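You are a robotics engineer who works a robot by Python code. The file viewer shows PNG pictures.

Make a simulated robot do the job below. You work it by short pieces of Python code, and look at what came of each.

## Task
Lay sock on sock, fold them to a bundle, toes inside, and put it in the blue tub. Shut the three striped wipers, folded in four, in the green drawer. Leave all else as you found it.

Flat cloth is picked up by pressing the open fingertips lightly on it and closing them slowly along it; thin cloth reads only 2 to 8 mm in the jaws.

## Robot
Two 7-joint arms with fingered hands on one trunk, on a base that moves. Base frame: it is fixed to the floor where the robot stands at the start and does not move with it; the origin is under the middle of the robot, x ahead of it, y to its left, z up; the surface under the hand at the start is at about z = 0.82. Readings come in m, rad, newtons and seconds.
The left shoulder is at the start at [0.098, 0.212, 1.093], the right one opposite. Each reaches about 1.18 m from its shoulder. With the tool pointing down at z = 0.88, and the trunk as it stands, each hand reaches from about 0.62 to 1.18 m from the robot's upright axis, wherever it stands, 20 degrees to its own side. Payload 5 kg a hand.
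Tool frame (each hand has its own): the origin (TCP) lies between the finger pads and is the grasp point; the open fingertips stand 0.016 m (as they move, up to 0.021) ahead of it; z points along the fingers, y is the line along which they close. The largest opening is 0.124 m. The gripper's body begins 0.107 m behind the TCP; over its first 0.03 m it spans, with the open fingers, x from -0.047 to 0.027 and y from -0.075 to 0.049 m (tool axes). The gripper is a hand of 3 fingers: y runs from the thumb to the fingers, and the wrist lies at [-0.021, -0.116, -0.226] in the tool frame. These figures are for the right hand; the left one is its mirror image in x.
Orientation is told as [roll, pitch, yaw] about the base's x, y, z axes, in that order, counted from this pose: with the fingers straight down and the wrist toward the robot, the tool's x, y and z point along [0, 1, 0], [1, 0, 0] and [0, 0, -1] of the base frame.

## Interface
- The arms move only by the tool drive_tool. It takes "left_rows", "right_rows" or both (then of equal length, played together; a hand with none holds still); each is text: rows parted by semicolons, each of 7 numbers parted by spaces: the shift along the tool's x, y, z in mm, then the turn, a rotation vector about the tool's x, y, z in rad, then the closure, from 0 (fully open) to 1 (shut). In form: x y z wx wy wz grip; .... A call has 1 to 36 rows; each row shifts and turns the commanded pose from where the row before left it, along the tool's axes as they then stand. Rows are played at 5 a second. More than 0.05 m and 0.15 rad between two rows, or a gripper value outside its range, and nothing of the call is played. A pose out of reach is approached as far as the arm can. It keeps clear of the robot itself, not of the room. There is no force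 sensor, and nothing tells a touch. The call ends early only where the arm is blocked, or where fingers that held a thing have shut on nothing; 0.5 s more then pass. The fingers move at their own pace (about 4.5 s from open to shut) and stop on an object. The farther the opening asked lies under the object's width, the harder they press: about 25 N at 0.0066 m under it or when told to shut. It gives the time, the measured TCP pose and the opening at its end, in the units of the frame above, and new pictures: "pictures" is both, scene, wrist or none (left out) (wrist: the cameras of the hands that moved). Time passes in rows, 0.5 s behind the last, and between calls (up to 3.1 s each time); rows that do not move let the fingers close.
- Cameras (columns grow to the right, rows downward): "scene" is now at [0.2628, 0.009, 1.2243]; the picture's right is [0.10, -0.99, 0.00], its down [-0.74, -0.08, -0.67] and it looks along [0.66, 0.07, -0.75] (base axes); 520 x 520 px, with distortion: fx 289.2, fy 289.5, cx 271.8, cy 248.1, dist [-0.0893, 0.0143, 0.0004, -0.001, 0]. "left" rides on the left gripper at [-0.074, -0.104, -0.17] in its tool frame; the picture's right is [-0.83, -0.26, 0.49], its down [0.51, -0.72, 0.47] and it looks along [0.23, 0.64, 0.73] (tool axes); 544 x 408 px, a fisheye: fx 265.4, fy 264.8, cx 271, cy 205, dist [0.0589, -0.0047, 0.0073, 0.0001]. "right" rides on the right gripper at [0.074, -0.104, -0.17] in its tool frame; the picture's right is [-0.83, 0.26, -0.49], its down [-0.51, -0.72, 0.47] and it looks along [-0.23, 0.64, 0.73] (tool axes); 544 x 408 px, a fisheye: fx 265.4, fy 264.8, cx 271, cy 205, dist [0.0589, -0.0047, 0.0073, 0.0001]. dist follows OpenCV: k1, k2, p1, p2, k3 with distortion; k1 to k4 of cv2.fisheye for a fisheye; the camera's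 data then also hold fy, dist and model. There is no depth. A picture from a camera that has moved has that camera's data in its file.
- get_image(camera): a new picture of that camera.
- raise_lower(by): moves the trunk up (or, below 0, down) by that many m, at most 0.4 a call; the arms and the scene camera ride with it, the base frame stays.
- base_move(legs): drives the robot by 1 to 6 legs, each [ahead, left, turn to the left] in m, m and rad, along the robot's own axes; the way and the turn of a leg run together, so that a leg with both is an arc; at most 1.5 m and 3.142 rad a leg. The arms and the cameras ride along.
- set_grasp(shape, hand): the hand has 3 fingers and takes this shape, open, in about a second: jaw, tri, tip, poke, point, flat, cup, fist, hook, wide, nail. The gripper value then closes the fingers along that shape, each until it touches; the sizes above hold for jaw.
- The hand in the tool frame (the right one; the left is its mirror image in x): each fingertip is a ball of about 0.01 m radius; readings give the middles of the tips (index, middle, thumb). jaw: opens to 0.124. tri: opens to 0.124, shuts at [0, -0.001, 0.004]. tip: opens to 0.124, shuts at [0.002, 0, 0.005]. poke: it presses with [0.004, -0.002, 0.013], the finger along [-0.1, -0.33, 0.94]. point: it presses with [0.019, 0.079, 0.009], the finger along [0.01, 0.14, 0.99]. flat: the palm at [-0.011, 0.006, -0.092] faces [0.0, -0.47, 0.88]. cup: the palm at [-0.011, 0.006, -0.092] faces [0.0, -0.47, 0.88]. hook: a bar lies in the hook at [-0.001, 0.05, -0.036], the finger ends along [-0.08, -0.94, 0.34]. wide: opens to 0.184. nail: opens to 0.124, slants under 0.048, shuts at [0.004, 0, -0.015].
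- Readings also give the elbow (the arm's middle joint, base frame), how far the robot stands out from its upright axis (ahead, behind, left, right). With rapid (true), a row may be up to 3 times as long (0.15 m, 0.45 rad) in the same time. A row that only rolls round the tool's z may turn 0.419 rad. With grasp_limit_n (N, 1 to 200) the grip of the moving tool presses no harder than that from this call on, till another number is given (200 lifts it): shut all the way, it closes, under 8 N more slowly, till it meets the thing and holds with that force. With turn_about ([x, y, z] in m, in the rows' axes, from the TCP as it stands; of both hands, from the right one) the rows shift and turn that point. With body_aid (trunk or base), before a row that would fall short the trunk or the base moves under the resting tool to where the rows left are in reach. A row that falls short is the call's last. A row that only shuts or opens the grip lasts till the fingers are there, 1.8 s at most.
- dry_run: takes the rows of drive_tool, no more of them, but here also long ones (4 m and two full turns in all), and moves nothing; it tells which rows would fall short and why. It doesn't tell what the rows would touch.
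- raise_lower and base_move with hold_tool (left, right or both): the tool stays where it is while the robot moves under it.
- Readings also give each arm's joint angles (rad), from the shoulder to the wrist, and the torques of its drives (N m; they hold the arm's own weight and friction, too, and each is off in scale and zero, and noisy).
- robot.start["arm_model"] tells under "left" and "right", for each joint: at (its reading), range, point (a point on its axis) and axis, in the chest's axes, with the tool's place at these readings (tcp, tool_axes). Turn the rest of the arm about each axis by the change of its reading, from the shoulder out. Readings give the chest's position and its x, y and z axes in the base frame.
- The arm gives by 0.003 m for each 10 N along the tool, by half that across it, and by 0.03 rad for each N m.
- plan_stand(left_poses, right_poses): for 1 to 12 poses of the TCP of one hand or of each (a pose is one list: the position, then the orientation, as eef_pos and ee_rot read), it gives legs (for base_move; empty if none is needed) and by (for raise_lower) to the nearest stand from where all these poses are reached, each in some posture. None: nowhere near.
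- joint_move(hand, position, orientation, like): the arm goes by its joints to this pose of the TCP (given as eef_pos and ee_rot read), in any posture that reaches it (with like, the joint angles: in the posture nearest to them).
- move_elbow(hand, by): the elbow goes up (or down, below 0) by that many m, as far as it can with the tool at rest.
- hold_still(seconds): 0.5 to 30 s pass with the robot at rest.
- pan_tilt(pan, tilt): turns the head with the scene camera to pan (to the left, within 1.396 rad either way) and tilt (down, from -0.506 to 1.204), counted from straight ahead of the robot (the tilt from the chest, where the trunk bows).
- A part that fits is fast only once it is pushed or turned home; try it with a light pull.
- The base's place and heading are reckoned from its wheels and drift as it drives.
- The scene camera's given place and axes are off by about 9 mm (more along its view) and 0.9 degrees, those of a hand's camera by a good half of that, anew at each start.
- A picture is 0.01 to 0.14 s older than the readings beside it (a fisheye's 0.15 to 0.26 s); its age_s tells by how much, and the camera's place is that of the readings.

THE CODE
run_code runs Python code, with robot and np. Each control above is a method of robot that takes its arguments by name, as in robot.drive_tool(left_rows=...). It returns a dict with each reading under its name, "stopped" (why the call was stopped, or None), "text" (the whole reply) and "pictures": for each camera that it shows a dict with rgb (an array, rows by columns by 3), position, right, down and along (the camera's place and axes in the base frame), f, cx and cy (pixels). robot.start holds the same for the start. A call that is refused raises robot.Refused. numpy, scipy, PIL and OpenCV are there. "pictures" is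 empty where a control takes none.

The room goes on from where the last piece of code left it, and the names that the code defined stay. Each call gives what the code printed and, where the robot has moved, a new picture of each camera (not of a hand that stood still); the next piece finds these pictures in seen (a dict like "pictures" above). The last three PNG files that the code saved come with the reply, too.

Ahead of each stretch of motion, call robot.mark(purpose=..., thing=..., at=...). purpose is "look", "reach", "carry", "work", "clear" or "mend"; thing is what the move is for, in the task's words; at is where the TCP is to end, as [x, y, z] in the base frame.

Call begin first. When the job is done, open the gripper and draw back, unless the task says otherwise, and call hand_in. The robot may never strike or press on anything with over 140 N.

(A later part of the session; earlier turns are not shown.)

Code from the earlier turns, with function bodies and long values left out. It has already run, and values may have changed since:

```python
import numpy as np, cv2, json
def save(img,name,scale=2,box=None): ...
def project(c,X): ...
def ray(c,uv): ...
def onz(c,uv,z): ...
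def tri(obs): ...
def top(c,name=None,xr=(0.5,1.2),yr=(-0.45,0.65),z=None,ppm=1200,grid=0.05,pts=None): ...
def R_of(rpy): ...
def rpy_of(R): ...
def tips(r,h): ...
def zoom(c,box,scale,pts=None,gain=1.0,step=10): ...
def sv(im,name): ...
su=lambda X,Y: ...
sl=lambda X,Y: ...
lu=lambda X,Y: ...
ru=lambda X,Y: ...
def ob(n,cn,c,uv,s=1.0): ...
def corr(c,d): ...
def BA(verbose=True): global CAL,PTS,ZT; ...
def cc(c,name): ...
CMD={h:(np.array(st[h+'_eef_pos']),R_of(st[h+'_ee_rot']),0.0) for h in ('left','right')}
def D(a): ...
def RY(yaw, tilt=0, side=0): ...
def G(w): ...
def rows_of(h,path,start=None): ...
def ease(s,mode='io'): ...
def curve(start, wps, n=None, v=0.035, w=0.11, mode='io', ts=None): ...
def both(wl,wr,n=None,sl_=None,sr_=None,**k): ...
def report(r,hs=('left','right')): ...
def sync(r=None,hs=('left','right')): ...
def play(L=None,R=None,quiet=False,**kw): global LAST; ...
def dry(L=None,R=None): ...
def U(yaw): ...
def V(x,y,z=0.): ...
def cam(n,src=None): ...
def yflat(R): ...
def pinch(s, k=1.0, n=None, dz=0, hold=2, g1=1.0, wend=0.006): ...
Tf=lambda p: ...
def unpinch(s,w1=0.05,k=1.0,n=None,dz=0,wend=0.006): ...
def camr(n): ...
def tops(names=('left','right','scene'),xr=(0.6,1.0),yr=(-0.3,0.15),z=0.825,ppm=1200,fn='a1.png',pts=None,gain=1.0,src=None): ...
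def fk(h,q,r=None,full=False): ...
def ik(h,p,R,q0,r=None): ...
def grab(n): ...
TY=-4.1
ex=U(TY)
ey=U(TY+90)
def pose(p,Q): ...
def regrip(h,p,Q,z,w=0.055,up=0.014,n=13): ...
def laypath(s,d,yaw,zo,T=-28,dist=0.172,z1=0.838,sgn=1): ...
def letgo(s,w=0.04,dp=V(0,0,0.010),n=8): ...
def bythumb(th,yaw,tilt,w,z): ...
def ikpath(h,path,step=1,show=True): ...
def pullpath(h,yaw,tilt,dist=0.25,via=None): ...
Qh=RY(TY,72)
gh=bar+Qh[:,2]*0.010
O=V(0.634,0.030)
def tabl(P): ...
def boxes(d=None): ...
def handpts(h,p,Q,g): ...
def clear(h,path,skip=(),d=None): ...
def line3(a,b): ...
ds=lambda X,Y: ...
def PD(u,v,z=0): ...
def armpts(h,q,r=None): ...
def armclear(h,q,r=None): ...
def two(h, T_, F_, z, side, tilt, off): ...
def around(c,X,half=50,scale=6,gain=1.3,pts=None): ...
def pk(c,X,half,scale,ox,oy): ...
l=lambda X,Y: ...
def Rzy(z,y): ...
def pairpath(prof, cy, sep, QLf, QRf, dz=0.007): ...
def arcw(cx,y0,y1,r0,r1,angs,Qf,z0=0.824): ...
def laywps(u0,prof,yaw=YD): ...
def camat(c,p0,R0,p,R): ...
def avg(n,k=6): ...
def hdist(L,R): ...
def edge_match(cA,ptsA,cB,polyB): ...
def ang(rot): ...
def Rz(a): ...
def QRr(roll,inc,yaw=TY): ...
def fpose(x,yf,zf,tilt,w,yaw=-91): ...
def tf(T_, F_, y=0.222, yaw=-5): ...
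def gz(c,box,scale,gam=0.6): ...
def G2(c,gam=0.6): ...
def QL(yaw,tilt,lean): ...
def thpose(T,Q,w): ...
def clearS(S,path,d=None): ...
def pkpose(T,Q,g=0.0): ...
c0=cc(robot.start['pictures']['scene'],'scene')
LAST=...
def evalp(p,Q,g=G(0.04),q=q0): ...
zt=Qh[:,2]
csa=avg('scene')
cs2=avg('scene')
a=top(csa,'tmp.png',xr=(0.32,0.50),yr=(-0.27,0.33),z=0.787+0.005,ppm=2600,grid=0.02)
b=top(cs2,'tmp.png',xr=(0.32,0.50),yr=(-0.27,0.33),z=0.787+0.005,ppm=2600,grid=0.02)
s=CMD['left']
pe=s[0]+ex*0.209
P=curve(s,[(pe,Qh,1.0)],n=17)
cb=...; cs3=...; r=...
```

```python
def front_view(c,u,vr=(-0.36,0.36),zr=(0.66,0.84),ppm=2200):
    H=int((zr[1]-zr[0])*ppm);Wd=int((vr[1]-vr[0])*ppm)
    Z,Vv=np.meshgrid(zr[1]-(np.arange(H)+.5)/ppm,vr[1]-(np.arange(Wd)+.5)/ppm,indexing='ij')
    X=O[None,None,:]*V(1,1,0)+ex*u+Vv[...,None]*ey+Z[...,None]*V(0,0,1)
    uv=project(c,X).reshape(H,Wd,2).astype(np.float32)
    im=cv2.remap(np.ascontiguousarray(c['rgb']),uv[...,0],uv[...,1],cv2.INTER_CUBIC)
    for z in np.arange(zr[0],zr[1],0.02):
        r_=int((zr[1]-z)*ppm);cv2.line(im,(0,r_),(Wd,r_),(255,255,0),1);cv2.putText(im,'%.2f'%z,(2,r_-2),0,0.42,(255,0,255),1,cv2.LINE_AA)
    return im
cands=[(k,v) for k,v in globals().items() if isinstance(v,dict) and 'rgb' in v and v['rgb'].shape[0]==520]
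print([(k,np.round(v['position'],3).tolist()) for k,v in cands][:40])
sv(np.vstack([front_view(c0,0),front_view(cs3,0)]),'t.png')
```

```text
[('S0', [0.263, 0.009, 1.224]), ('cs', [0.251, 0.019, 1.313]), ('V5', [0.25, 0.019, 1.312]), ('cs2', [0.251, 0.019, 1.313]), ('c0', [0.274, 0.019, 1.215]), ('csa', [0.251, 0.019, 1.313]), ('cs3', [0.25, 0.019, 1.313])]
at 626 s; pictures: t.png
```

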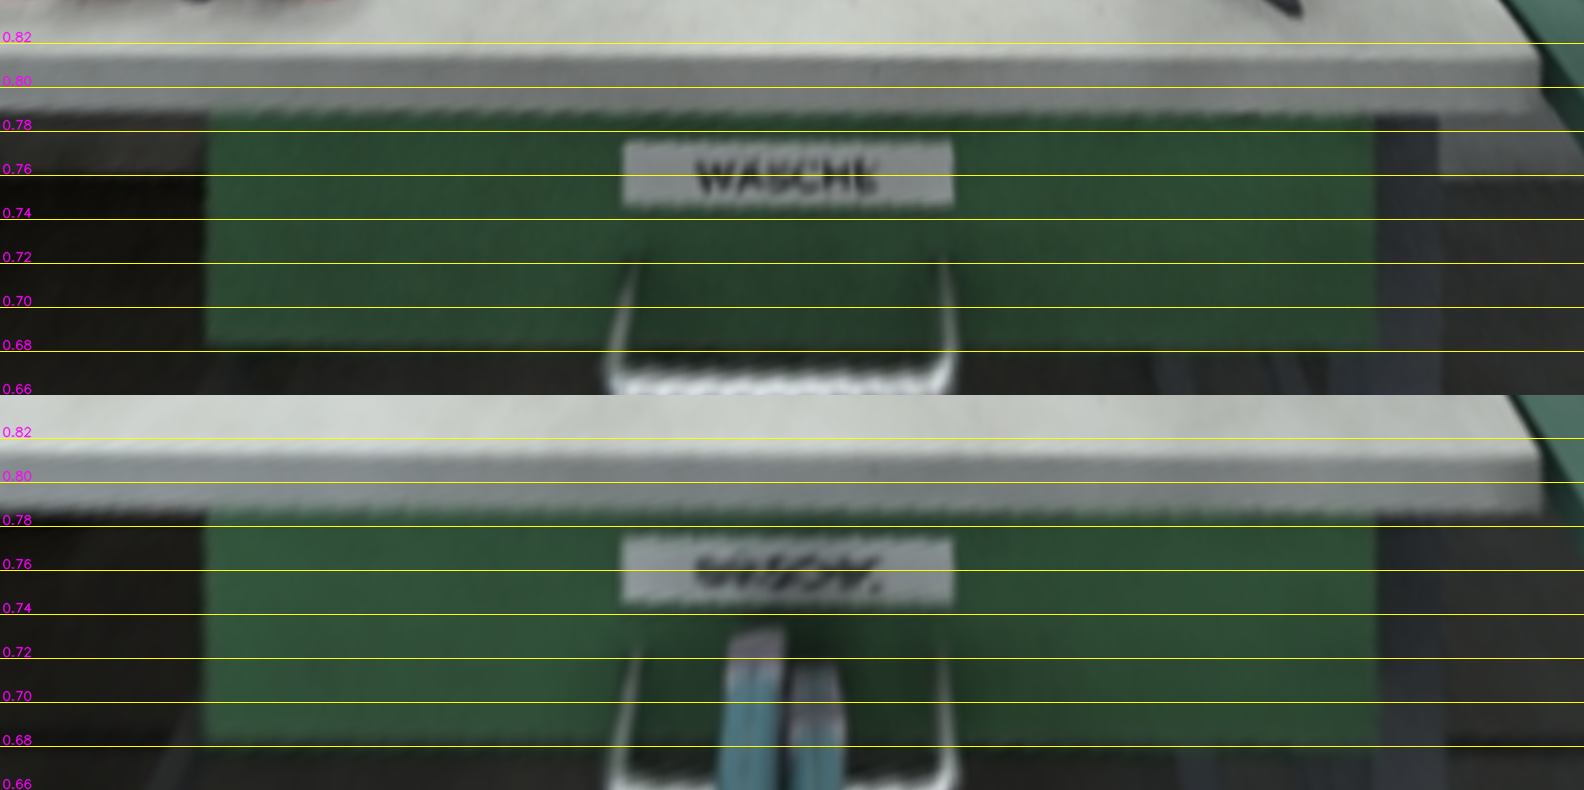

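```python
s=CMD['left'];g1=G(0.046);p0=np.array(LAST['left_eef_pos'])
pa=V(gh[0],p0[1]+0.0008,0.716)
P=[]
for i in range(1,11):
    f=i/10;P.append((p0+(pa-p0)*min(1,f*1.1)+V(0,0,0.001),Qh,1+(g1-1)*f))
P+=[P[-1]]
P+=curve(P[-1],[(pa-0.045*zt,Qh,g1),(V(0.50,0.07,0.765),RY(TY,66),0.3),(V(0.47,0.09,0.78),RY(TY,64),0.0)],n=18,ts=[4.,7.,7.])
R=curve(CMD['right'],[(V(0.715,-0.21,1.0),None,0.0)],n=len(P))
print(clear('left',P[10:],d=0.0),clear('right',R,d=0.0)['table'],hdist(P,R))
print([round(p[2],2) for p in P])
r=dry(P,R)
```

```text
{'front': (0.002, 0, 1), 'handle': (0.012, 2, 2), 'table': (0.015, 0, 3), 'sideL': (0.214, 10, 1), 'sideR': (0.216, 1, 0)} (0.132, 3, 0) (0.302, 9)
[0.96, 0.93, 0.89, 0.85, 0.81, 0.78, 0.74, 0.7, 0.67, 0.63, 0.63, 0.63, 0.63, 0.63, 0.63, 0.62, 0.57, 0.51, 0.45, 0.39, 0.33, 0.28, 0.23, 0.18, 0.13, 0.09, 0.05, 0.02, 0.0]
every row is in reach
left fingertips at the last pose, as now bent (base frame): [[0.473, 0.083, 0.781], [0.474, 0.105, 0.781], [0.47, 0.092, 0.77]]
right fingertips at the last pose, as now bent (base frame): [[0.715, -0.236, 0.982], [0.691, -0.23, 0.985], [0.723, -0.184, 1.012]]
at 626 s; pictures: scene
```

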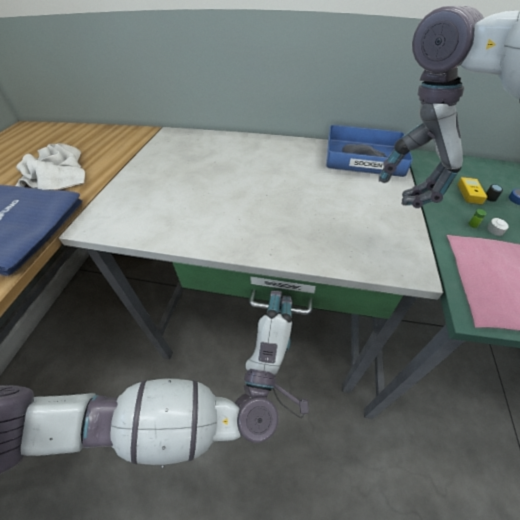

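```python
robot.mark(purpose='clear',thing='handle of the green drawer',at=[0.47,0.09,0.78])
r=play(P,R)
cs4=avg('scene');cb=avg('left');cr4=avg('right')
sv(np.vstack([front_view(c0,0),front_view(cs4,0)]),'t.png')
sv(np.hstack([around(G2(cs4,0.8),V(1.12,-0.195,0.85),57,7,gain=1),around(G2(cr4,0.8),V(1.12,-0.195,0.85),100,4,gain=1)[:798]]),'z.png')
sv(np.hstack([cv2.resize(c0['rgb'],None,fx=1.9,fy=1.9,interpolation=cv2.INTER_CUBIC),cv2.resize(cs4['rgb'],None,fx=1.9,fy=1.9,interpolation=cv2.INTER_CUBIC)]),'s.png')
```

```text
l t=632.4 [0.4714 0.09   0.7797] err mm [ 1.4  0.  -0.3] rot 0.006 w 0.1122 tipz [0.8355 0.8353 0.718 ] tq [13.81, 17.89, 5.43, 10.81]
r t=632.4 [ 0.7145 -0.2105  1.0007] err mm [-0.5 -0.5  0.7] rot 0.003 w 0.1189 tipz [0.9647 0.965  1.0328] tq [35.66, -6.49, 16.3, 0.42]
at 635 s; pictures: scene, right, left, t.png, z.png, s.png
```

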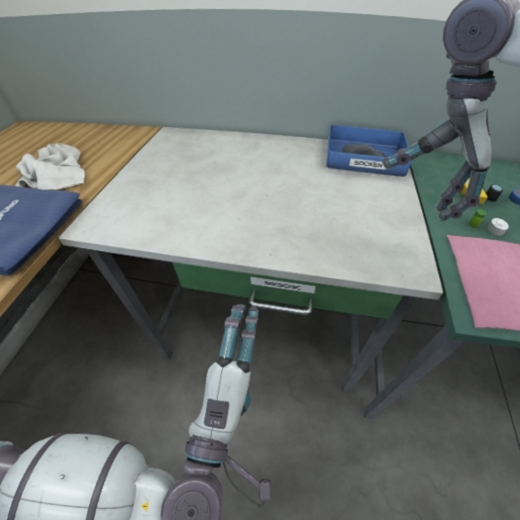

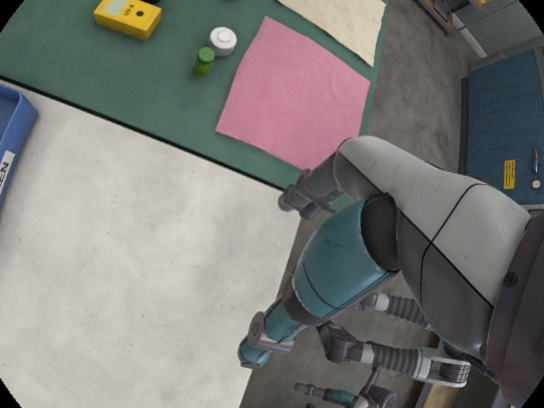

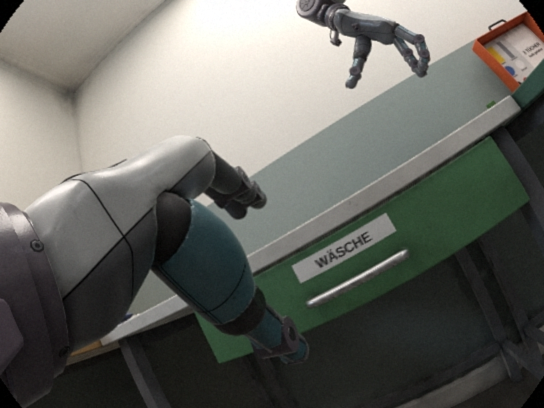

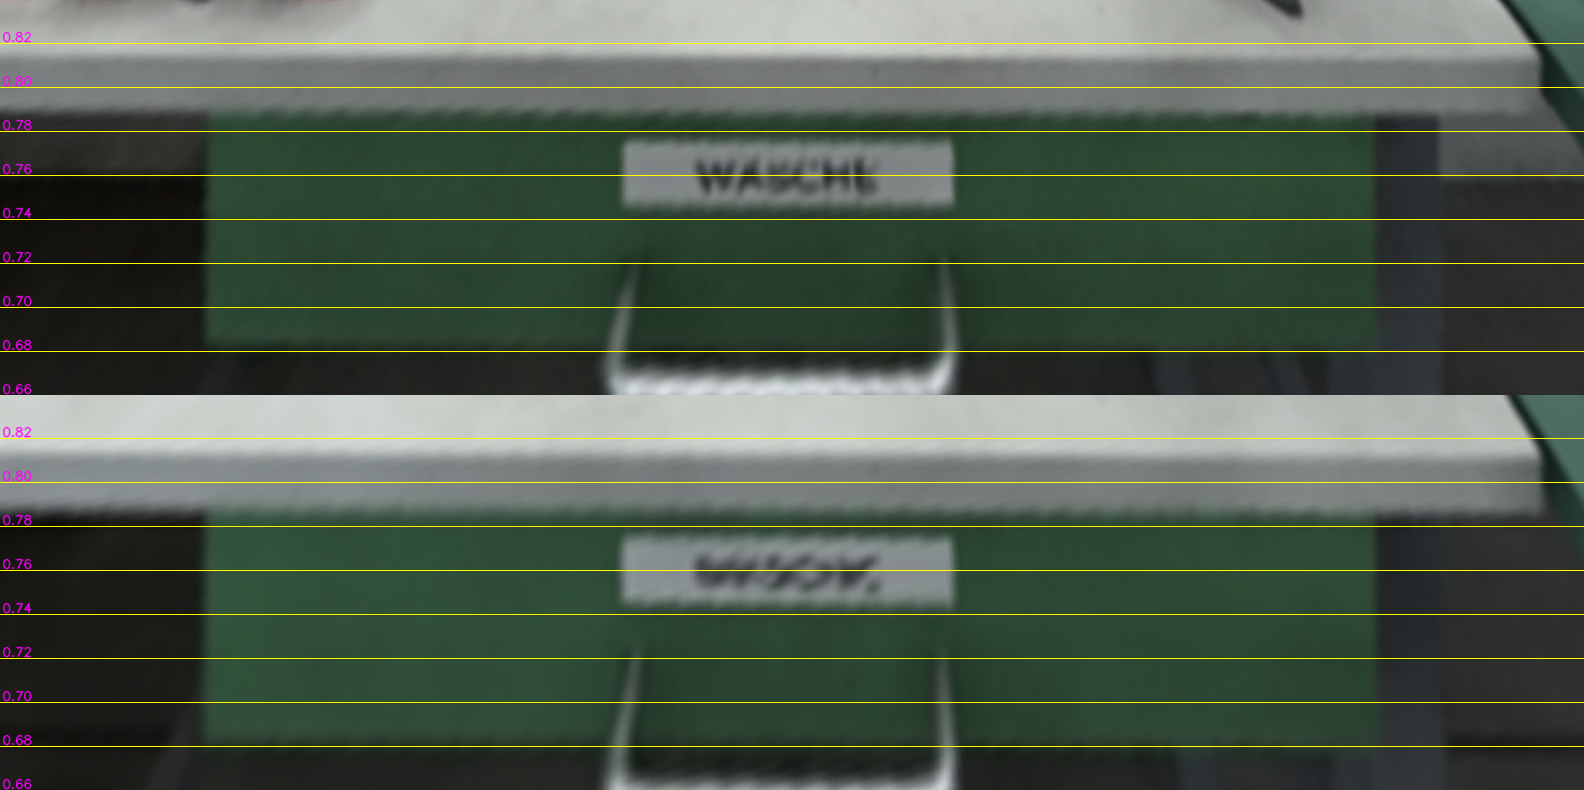

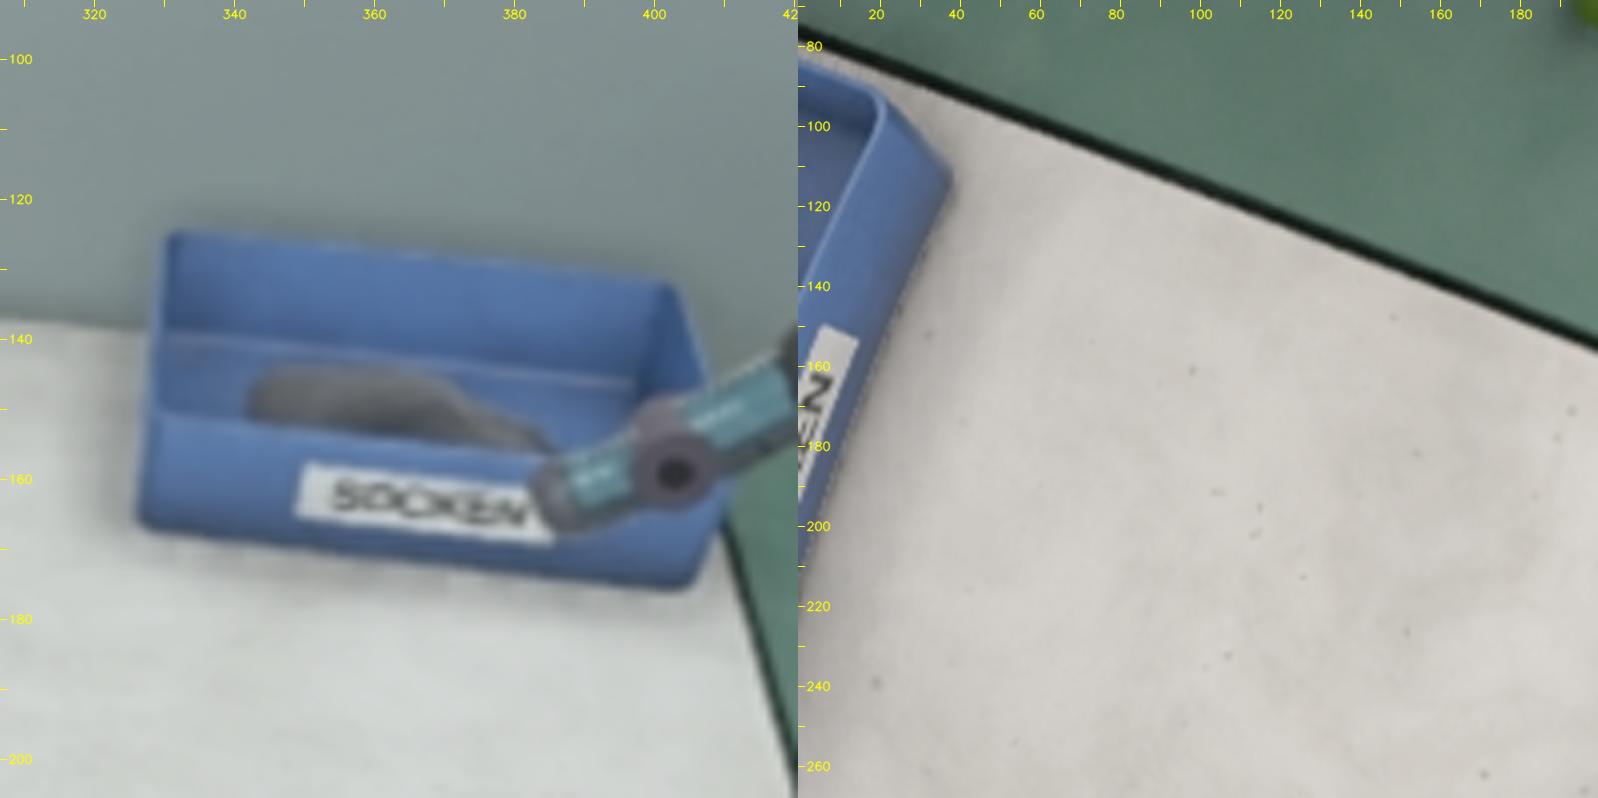

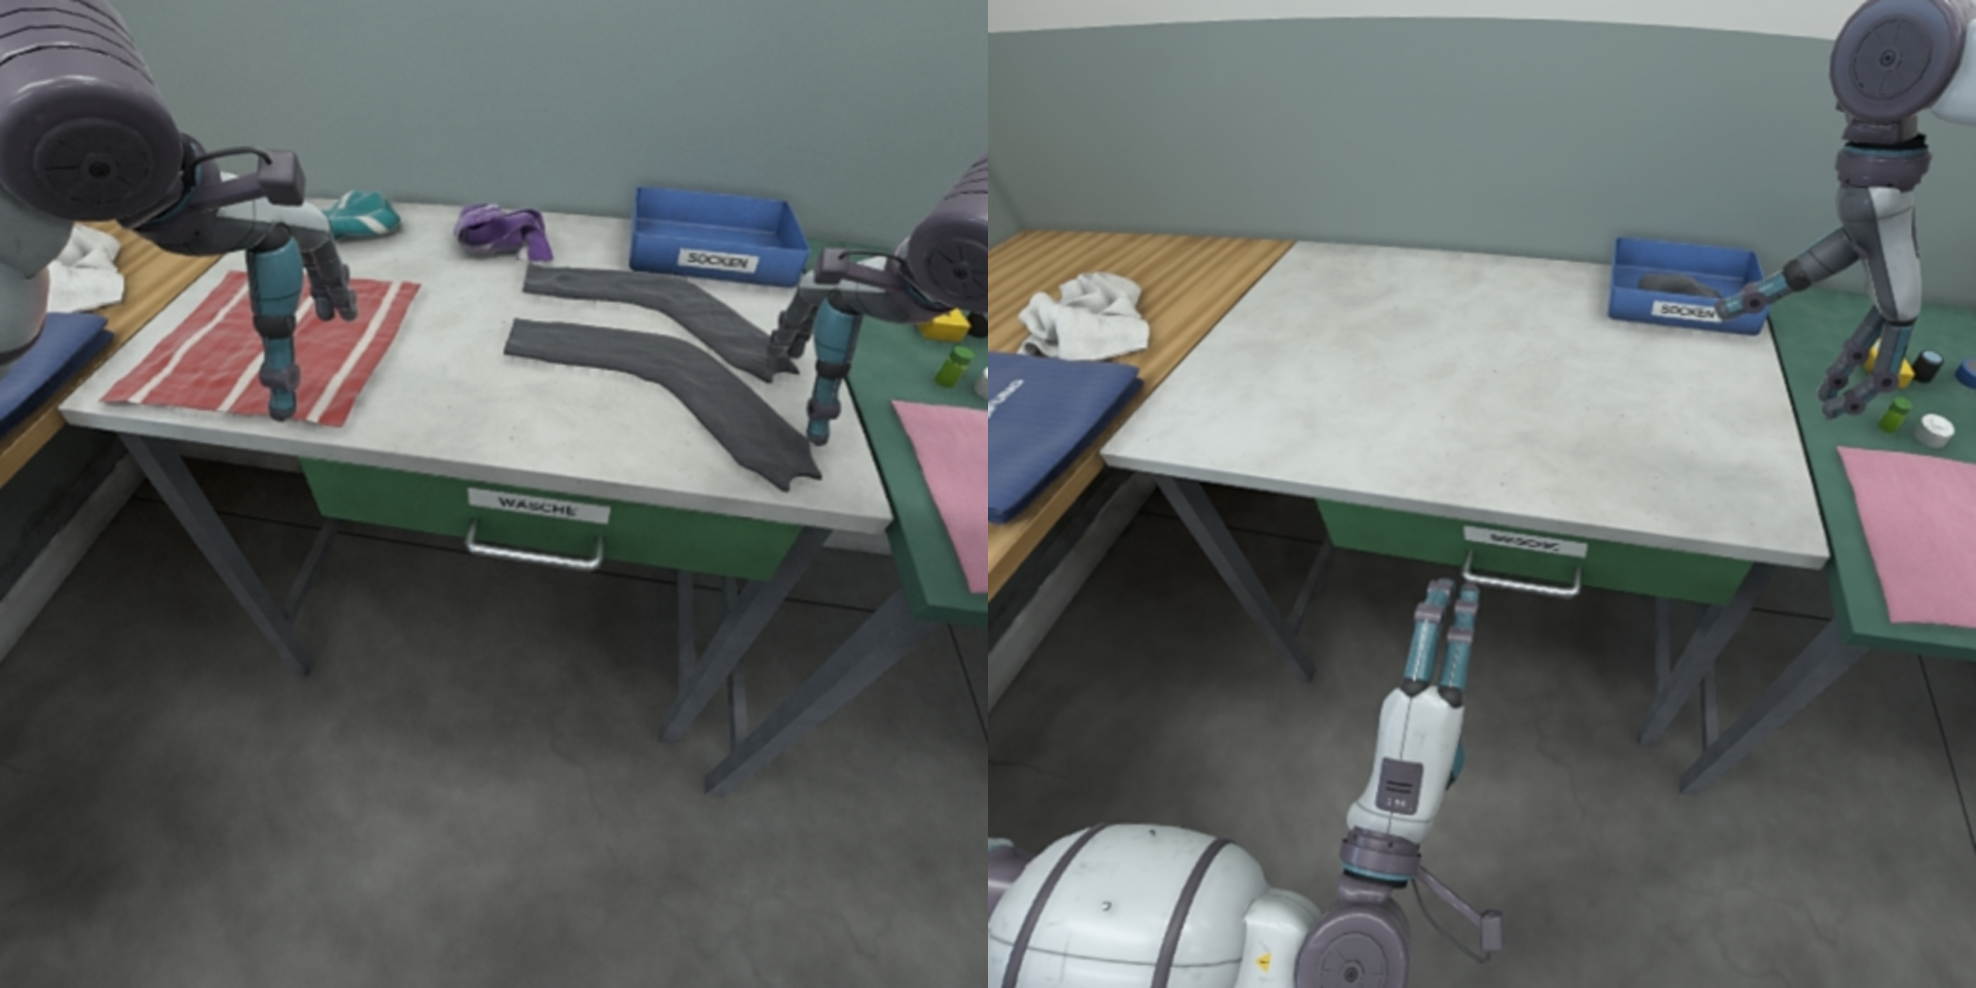

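Request:
hand_in()

```text
Handed in.
```

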